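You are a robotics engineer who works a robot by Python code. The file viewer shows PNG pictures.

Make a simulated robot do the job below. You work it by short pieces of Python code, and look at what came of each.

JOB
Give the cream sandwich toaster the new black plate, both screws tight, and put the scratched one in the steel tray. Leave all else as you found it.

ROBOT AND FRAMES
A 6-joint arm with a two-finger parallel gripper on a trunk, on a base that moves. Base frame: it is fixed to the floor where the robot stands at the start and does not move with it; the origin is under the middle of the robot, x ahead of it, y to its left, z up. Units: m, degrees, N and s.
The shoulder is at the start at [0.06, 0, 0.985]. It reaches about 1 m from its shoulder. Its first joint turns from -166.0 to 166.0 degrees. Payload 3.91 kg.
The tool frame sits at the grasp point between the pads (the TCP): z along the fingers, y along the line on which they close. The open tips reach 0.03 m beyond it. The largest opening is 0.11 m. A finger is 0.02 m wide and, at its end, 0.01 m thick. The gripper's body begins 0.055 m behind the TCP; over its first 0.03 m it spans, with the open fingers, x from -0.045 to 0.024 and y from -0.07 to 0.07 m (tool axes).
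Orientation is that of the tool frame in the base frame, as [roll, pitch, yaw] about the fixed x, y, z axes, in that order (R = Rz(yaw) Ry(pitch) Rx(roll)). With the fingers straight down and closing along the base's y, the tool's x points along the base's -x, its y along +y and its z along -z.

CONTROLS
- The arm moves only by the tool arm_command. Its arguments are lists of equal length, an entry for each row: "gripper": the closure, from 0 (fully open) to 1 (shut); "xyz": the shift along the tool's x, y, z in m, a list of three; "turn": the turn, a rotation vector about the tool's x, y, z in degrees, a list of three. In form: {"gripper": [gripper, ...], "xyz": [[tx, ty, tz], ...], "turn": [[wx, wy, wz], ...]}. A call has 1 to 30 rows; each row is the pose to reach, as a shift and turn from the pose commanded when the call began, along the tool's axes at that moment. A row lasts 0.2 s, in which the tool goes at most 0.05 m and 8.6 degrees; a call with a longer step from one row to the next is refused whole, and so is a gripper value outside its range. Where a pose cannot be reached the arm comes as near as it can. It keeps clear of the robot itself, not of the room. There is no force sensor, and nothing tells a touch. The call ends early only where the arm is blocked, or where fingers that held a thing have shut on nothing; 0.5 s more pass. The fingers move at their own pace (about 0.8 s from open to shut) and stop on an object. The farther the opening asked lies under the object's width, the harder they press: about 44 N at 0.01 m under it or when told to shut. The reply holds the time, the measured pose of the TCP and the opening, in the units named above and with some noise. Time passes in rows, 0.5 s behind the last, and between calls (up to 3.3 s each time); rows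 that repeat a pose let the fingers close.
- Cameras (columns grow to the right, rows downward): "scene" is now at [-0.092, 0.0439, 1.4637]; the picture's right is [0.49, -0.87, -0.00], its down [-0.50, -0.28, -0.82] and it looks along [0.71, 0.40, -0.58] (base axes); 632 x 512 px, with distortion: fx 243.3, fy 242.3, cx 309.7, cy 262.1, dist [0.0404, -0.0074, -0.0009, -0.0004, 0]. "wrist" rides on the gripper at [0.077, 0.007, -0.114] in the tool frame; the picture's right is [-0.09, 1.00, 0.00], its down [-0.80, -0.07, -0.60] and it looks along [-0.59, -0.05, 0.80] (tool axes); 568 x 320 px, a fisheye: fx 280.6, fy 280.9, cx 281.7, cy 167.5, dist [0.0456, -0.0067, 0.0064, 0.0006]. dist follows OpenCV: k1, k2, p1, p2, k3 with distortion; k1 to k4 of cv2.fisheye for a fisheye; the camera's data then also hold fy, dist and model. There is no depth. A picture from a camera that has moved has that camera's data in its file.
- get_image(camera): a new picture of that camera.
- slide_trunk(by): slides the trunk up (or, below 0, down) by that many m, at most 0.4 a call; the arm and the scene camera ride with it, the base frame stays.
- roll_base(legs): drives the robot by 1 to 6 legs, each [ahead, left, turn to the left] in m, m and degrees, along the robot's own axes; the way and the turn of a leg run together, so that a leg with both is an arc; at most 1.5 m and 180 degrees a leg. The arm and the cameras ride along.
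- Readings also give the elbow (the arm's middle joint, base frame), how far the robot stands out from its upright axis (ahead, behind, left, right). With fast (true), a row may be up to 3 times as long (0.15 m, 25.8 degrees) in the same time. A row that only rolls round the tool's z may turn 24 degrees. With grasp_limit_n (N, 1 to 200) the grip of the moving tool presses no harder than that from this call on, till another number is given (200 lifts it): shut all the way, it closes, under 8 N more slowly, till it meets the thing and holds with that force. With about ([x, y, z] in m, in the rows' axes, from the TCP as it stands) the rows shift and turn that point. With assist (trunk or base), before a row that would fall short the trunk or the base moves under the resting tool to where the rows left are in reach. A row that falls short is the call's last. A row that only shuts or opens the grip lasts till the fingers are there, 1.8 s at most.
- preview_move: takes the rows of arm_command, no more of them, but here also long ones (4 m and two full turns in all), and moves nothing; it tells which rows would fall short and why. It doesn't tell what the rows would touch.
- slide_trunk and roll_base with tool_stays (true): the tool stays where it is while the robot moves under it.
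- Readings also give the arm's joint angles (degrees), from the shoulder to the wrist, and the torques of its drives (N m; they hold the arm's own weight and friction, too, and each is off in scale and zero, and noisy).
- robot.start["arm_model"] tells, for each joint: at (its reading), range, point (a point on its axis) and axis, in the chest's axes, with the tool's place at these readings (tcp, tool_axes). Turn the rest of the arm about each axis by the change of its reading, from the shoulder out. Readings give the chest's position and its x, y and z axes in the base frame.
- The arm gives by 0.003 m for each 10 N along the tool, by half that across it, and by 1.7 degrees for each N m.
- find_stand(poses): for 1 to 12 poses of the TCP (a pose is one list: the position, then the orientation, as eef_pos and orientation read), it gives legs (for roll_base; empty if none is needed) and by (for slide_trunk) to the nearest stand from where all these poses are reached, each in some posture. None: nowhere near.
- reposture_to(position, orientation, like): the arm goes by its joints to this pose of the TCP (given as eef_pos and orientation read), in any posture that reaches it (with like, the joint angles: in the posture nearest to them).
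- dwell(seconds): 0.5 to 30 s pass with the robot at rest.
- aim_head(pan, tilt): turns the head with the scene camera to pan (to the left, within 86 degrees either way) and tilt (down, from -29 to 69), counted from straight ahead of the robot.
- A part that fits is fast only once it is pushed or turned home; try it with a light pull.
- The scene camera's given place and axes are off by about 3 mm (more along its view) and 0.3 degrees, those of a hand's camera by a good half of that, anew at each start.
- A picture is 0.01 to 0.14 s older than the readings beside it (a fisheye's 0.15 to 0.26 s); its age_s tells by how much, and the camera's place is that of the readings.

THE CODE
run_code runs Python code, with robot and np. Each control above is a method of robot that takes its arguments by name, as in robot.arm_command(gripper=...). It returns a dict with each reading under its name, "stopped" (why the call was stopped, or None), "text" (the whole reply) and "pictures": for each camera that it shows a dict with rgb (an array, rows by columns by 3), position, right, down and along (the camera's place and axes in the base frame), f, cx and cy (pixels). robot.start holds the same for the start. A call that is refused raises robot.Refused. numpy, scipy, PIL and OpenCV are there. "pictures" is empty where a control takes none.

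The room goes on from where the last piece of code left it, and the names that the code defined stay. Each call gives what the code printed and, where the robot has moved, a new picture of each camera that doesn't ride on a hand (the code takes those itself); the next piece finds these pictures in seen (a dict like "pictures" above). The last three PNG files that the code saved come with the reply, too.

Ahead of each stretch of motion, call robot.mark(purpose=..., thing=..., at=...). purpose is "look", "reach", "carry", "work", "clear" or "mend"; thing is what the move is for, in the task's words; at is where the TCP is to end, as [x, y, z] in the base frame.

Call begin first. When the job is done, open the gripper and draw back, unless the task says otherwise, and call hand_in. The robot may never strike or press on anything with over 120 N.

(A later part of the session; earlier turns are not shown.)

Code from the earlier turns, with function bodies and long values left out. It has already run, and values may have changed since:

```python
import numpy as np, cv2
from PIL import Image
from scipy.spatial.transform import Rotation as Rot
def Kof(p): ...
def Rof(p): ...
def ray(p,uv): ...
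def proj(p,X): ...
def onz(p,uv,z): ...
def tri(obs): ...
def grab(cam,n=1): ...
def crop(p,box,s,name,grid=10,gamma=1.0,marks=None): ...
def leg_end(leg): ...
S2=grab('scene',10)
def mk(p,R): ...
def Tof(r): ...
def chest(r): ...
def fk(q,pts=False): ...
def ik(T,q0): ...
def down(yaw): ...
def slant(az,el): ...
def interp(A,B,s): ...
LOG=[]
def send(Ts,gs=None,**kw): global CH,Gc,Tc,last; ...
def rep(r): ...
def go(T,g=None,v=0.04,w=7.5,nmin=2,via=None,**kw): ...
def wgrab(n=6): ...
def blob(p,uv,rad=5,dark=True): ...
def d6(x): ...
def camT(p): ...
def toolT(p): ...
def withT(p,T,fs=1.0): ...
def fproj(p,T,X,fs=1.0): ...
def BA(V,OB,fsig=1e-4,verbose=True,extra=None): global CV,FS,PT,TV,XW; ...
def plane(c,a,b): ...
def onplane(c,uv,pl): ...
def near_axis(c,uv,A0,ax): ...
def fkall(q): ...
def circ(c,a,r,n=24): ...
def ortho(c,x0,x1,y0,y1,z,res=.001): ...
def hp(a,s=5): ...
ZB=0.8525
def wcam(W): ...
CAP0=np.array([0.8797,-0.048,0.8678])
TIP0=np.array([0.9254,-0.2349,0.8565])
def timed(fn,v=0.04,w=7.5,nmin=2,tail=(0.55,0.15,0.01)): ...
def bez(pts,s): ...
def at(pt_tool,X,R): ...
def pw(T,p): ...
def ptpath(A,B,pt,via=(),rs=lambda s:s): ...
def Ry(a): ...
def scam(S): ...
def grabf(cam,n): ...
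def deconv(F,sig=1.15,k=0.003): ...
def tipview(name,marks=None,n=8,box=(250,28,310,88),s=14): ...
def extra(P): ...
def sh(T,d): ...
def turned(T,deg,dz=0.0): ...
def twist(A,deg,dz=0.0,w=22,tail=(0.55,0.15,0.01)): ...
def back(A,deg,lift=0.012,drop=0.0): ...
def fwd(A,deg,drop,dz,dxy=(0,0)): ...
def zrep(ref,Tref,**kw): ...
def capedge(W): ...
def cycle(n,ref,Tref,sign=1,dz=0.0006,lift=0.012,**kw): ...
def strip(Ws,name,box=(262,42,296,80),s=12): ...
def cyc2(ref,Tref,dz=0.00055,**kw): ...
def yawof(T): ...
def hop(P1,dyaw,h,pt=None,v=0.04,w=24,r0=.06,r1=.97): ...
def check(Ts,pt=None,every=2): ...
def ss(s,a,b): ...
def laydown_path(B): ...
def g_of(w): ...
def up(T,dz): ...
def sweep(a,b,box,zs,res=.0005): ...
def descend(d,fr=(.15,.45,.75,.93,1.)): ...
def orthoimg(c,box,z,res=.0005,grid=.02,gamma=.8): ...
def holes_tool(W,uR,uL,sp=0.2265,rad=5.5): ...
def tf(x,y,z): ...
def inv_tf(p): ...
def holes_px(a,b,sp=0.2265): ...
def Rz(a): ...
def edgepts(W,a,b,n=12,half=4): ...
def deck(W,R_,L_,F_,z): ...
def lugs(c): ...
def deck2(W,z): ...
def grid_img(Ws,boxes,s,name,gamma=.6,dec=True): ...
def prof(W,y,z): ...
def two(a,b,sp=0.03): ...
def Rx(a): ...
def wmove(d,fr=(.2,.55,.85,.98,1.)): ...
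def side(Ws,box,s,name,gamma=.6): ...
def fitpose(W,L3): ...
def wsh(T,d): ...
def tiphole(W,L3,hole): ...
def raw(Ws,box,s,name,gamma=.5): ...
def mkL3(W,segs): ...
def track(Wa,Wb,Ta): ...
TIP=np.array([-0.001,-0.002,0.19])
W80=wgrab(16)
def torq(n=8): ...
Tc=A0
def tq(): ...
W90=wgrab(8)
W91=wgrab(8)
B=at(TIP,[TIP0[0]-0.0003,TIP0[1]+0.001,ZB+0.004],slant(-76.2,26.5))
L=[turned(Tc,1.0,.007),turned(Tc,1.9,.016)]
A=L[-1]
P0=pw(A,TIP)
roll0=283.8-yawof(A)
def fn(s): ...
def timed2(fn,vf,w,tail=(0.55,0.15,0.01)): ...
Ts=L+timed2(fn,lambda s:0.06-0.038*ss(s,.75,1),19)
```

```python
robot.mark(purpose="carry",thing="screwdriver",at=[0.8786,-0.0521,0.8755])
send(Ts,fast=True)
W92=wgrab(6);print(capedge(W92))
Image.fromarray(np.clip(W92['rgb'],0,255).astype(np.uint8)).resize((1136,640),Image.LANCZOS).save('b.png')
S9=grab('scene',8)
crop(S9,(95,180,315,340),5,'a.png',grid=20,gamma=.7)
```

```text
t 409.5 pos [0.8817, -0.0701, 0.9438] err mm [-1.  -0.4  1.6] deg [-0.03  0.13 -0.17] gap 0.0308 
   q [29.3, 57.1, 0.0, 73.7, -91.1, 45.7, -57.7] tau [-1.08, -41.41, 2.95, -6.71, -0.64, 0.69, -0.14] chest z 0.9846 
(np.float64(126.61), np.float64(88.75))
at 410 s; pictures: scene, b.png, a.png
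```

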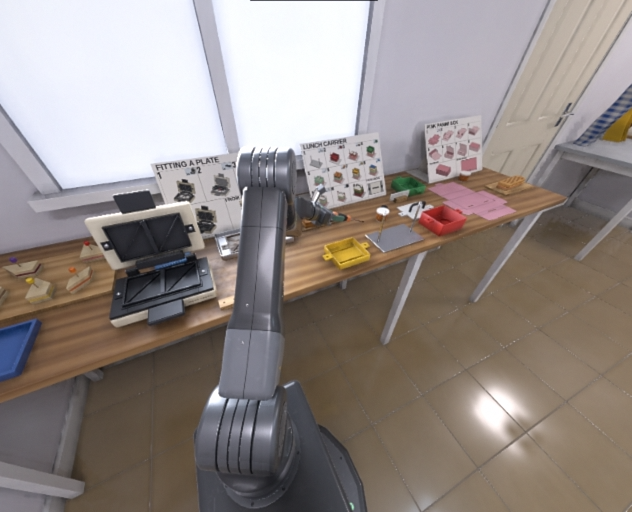

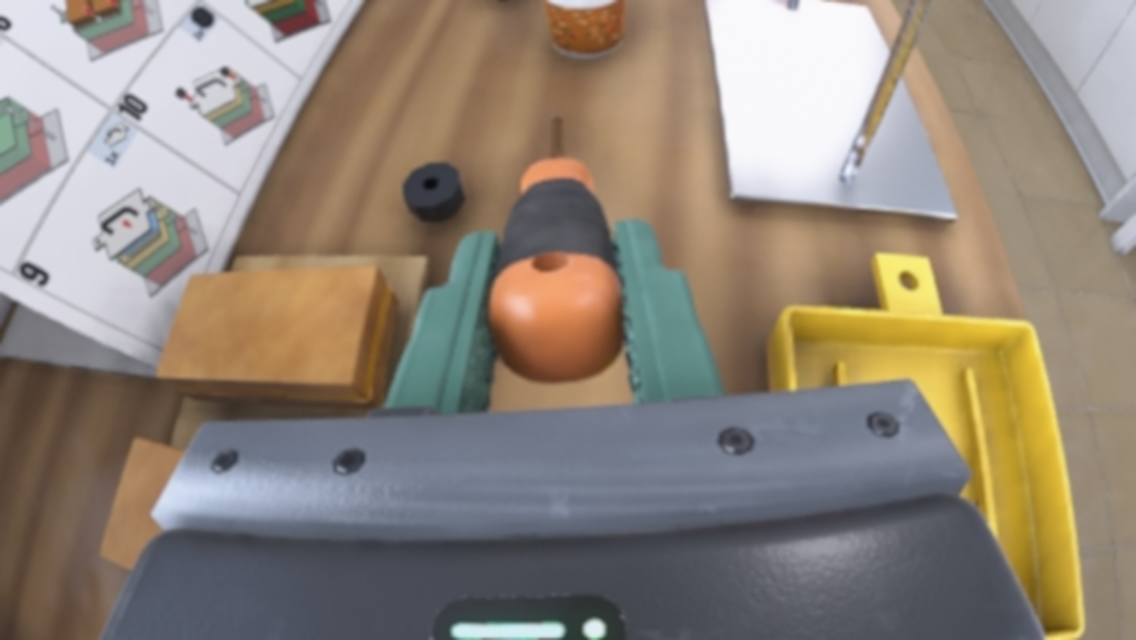

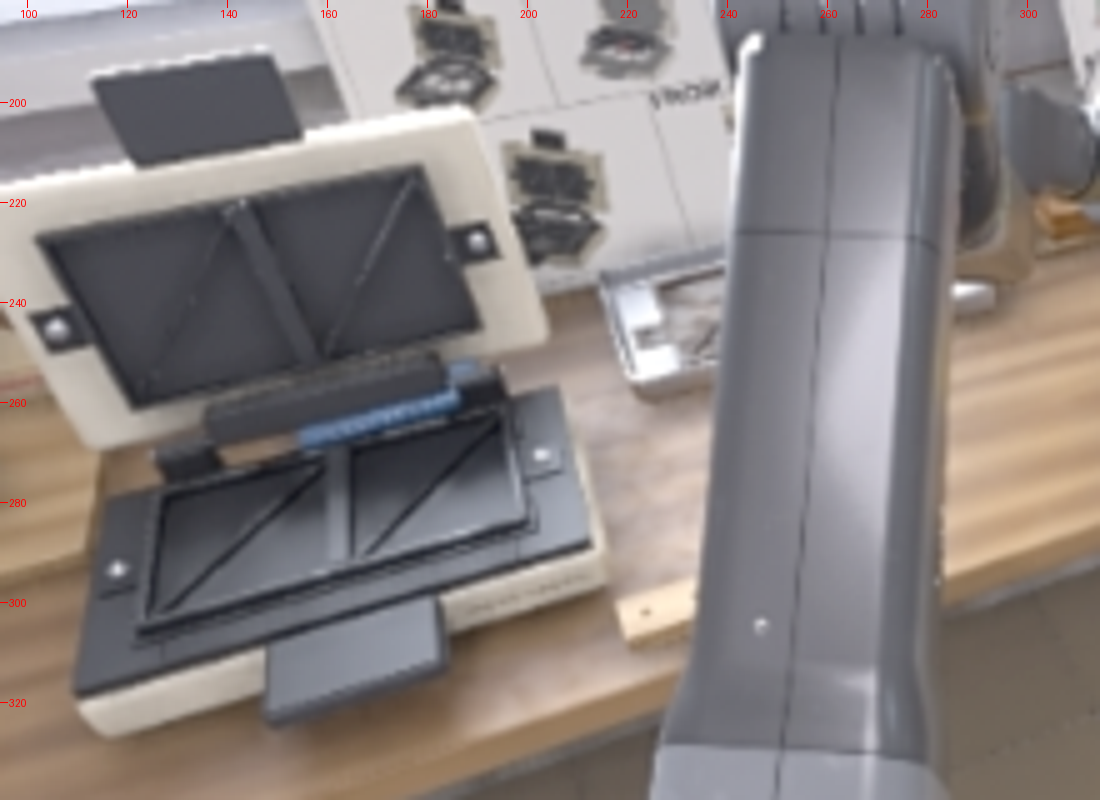

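```python
send(laydown_path(B),grasp_limit_n=3)
W93=wgrab(6)
Image.fromarray(np.clip(W93['rgb'],0,255).astype(np.uint8)).resize((1136,640),Image.LANCZOS).save('b.png')
print(robot.start['eef_pos'],robot.start['orientation'],robot.start['joint angles'])
```

```text
t 411.5 pos [0.876, -0.0519, 0.8783] err mm [-2.4  0.3  2.8] deg [ 0.19  0.05 -0.1 ] gap 0.0316 
   q [28.7, 61.8, 0.0, 76.7, -98.0, 46.6, -47.1] tau [-0.13, -39.7, 2.42, -5.0, -0.32, 0.71, -0.12] chest z 0.9846 
[0.5187, 0.0786, 0.987] [-180.0, 0.0, 172.1] [-17.9, 27.4, 0.0, 87.4, 0.0, 65.2, 25.9]
at 412 s; pictures: scene, b.png
```

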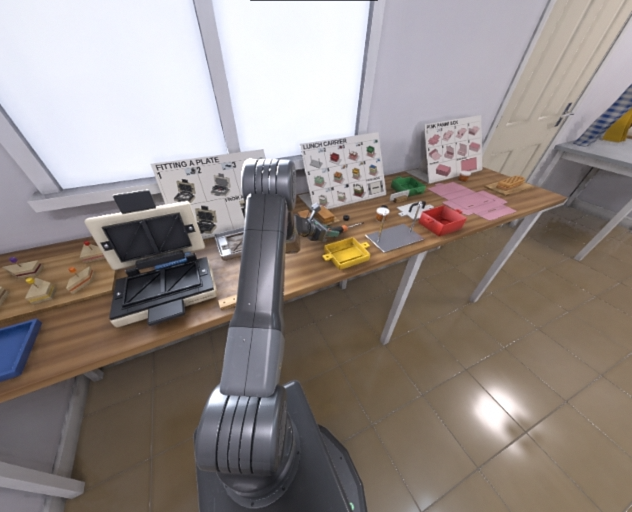

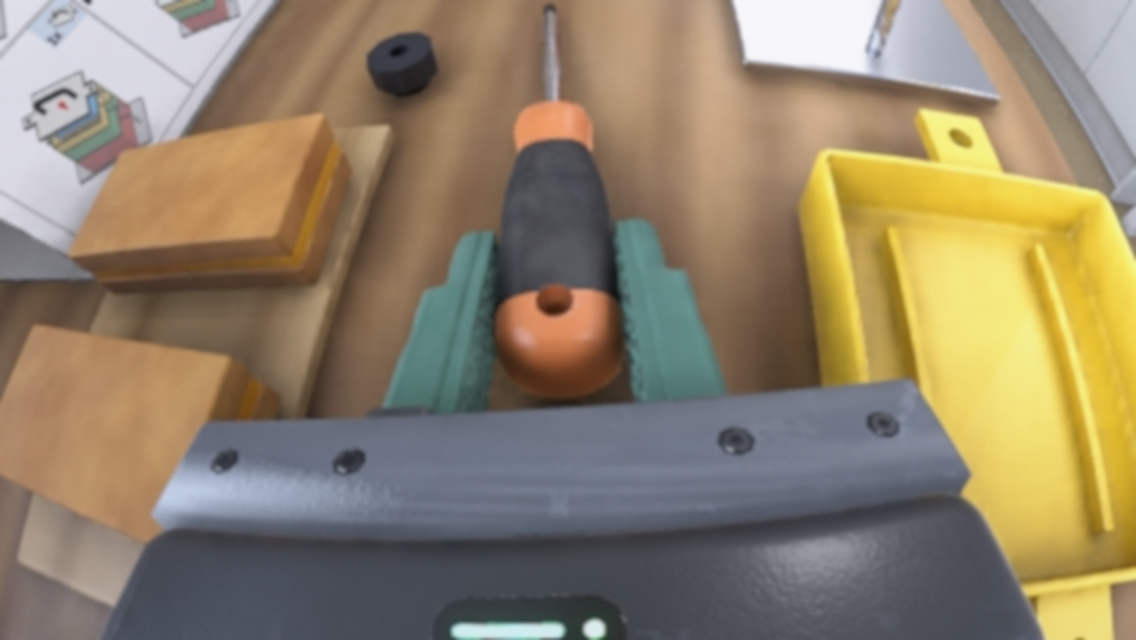

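```python
A=Tc.copy();E=mk(np.array([0.66,-0.04,1.12]),slant(-60,55))
P=A[:3,3]
Rs=[up(A,d) for d in (.004,.014,.03,.052)]
fn=ptpath(Rs[-1],E,np.zeros(3),via=[[P[0],P[1],1.06],[0.8,-0.04,1.11]],rs=lambda s:ss(s,.1,1.0))
S_=np.linspace(0,1,201);PP=np.array([fn(s)[:3,3] for s in S_]);c=np.r_[0,np.cumsum(np.linalg.norm(np.diff(PP,axis=0),axis=1))]
w=np.array([.75,.9,1,1,1,1,1,1,.85,.55,.15,.01]);M=[fn(s) for s in np.interp(np.cumsum(w)/w.sum()*c[-1],c,S_)]
Ts=[A,A]+Rs+M
gs=[g_of(.037)]*2+[g_of(.05)]*4+[0.0]*len(M)
check(Ts,None,3)
print(max(np.linalg.norm(b[:3,3]-a[:3,3]) for a,b in zip(Ts,Ts[1:])))
robot.mark(purpose="clear",thing="screwdriver",at=E[:3,3].tolist())
send(Ts,gs,grasp_limit_n=14)
W94=wgrab(6)
Image.fromarray(np.clip(W94['rgb'],0,255).astype(np.uint8)).resize((1136,640),Image.LANCZOS).save('b.png')
S10=grab('scene',10)
ims=[]
for S in (S2,S10):
    crop(S,(0,150,560,390),2,'_t.jpg',grid=40,gamma=.85);ims.append(np.array(Image.open('_t.jpg')))
Image.fromarray(np.concatenate(ims,0)).save('a.png')
```

```text
0 [ 29.  62.   0.  76. -98.  47. -47.] 0.0 [ 0.878 -0.052  0.876]  wrist [0.835 0.126 0.967] housing [0.764 0.141 0.905]
3 [ 29.  61.   0.  76. -97.  47. -49.] 0.0 [ 0.878 -0.052  0.89 ]  wrist [0.835 0.126 0.981] housing [0.766 0.142 0.917]
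6 [ 28.  55.   0.  76. -90.  47. -57.] 0.0 [ 0.877 -0.052  0.954]  wrist [0.833 0.126 1.046] housing [0.775 0.149 0.974]
9 [ 28.  42.   0.  78. -71.  42. -82.] 0.0 [ 0.841 -0.048  1.05 ]  wrist [0.79  0.114 1.165] housing [0.76  0.16  1.087]
12 [  33.   29.    0.   79.  -34.   43. -125.] 0.0 [ 0.751 -0.042  1.105]  wrist [0.692 0.076 1.262] housing [0.713 0.154 1.211]
15 [  39.   20.    0.   85.  -22.   45. -141.] 0.0 [ 0.666 -0.04   1.12 ]  wrist [0.607 0.062 1.287] housing [0.647 0.141 1.253]
17 [  39.   19.    0.   86.  -22.   45. -142.] 0.0 [ 0.66 -0.04  1.12]  wrist [0.601 0.062 1.288] housing [0.642 0.141 1.254]
0.03590192693207748
t 416.4 pos [0.6604, -0.0391, 1.1219] err mm [0.4 0.9 1.9] deg [-0.08  0.14  0.09] gap 0.1096 
   q [39.2, 19.1, 0.0, 85.7, -21.6, 45.3, -142.0] tau [-0.48, -21.76, 2.29, -7.63, -1.18, -0.42, -0.05] chest z 0.9831
at 416 s; pictures: scene, b.png, a.png
```

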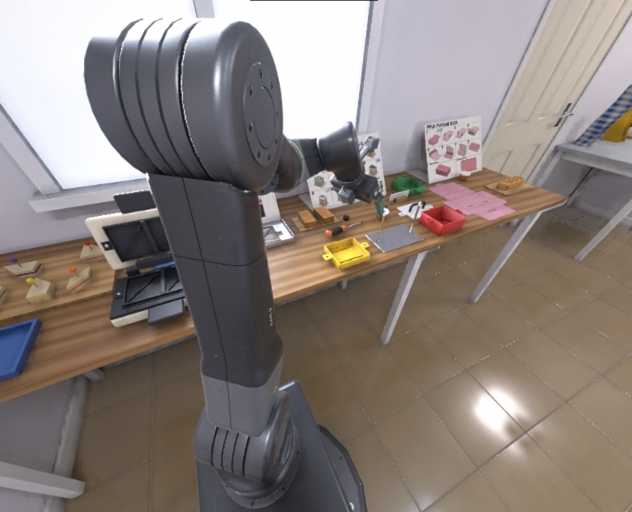

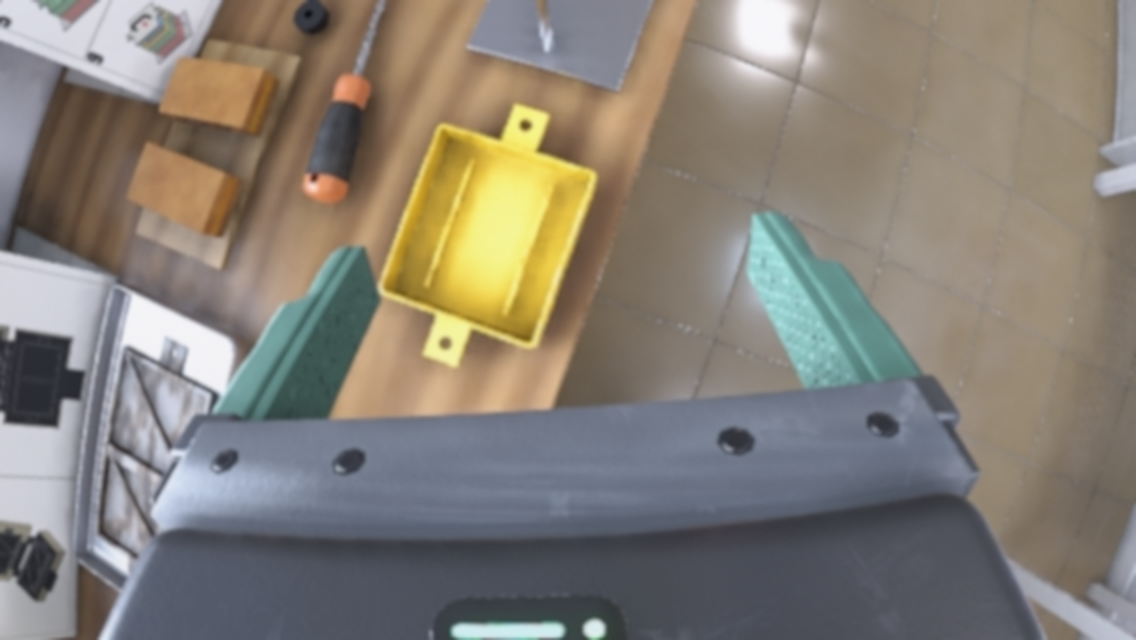

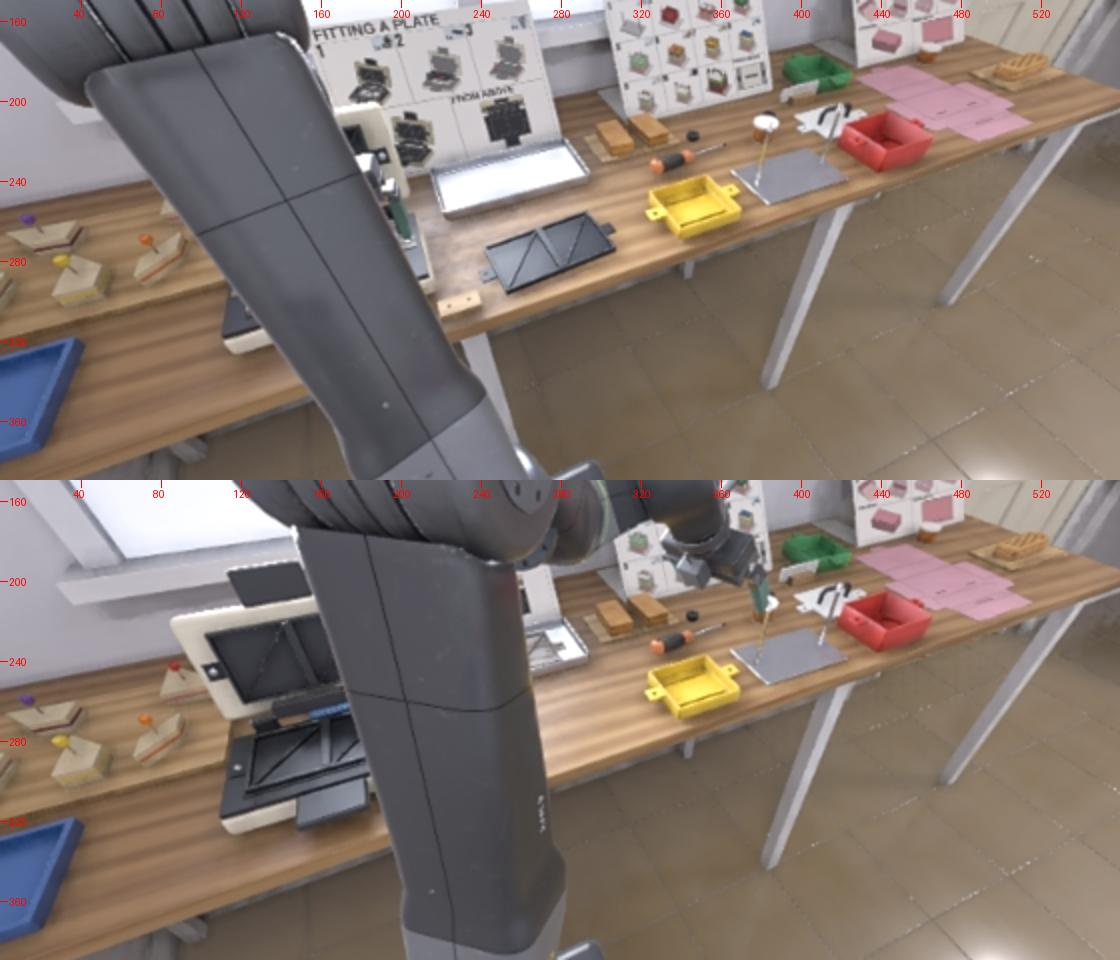

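```python
ims=[]
for S in (S2,S10):
    crop(S,(315,210,370,242),18,'_t.jpg',grid=10,gamma=.85);ims.append(np.array(Image.open('_t.jpg')))
Image.fromarray(np.concatenate(ims,0)).save('a.png')
ims=[np.clip(globals()['W%d'%i]['rgb'],0,255).astype(np.uint8) for i in (1,2,3,93)]
Image.fromarray(np.concatenate([np.concatenate(ims[:2],1),np.concatenate(ims[2:],1)],0)).save('b.png')
```

```text
at 416 s; pictures: a.png, b.png
```

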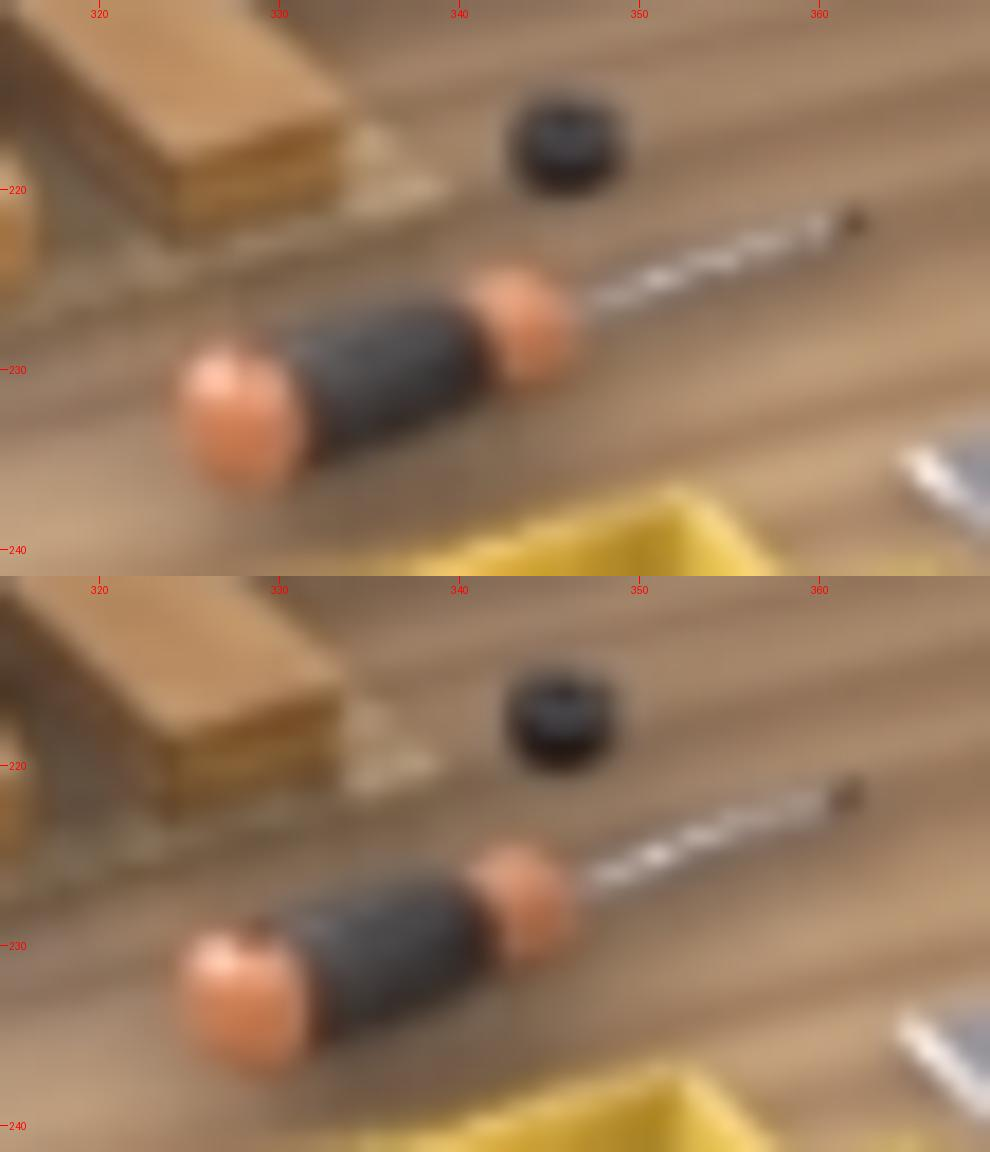

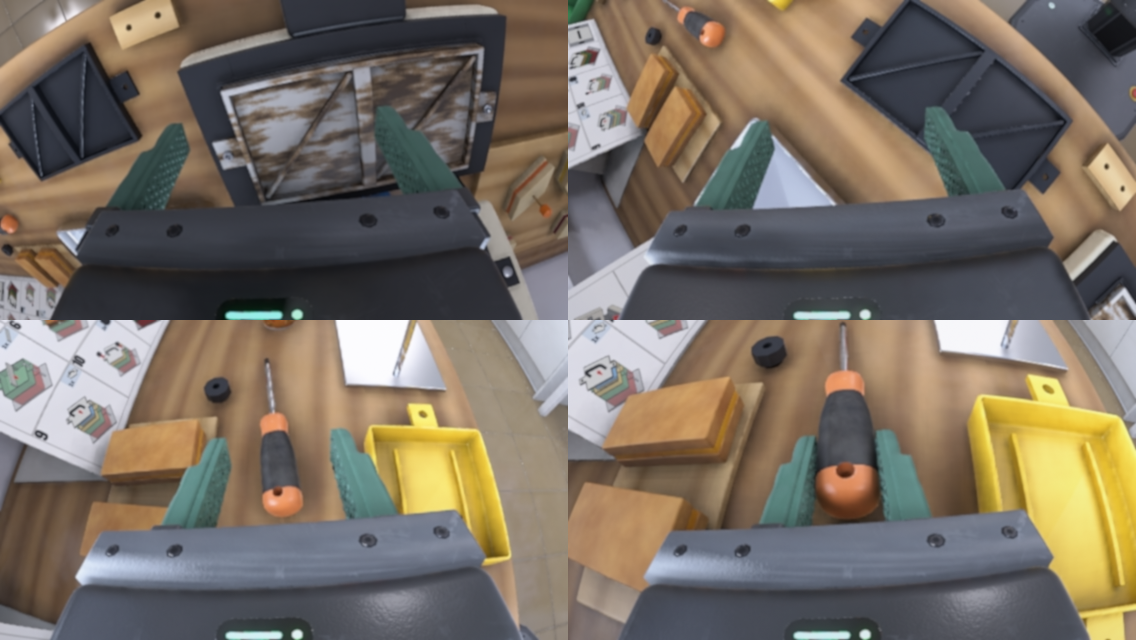

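Request:
hand_in()

```text
Handed in.
```

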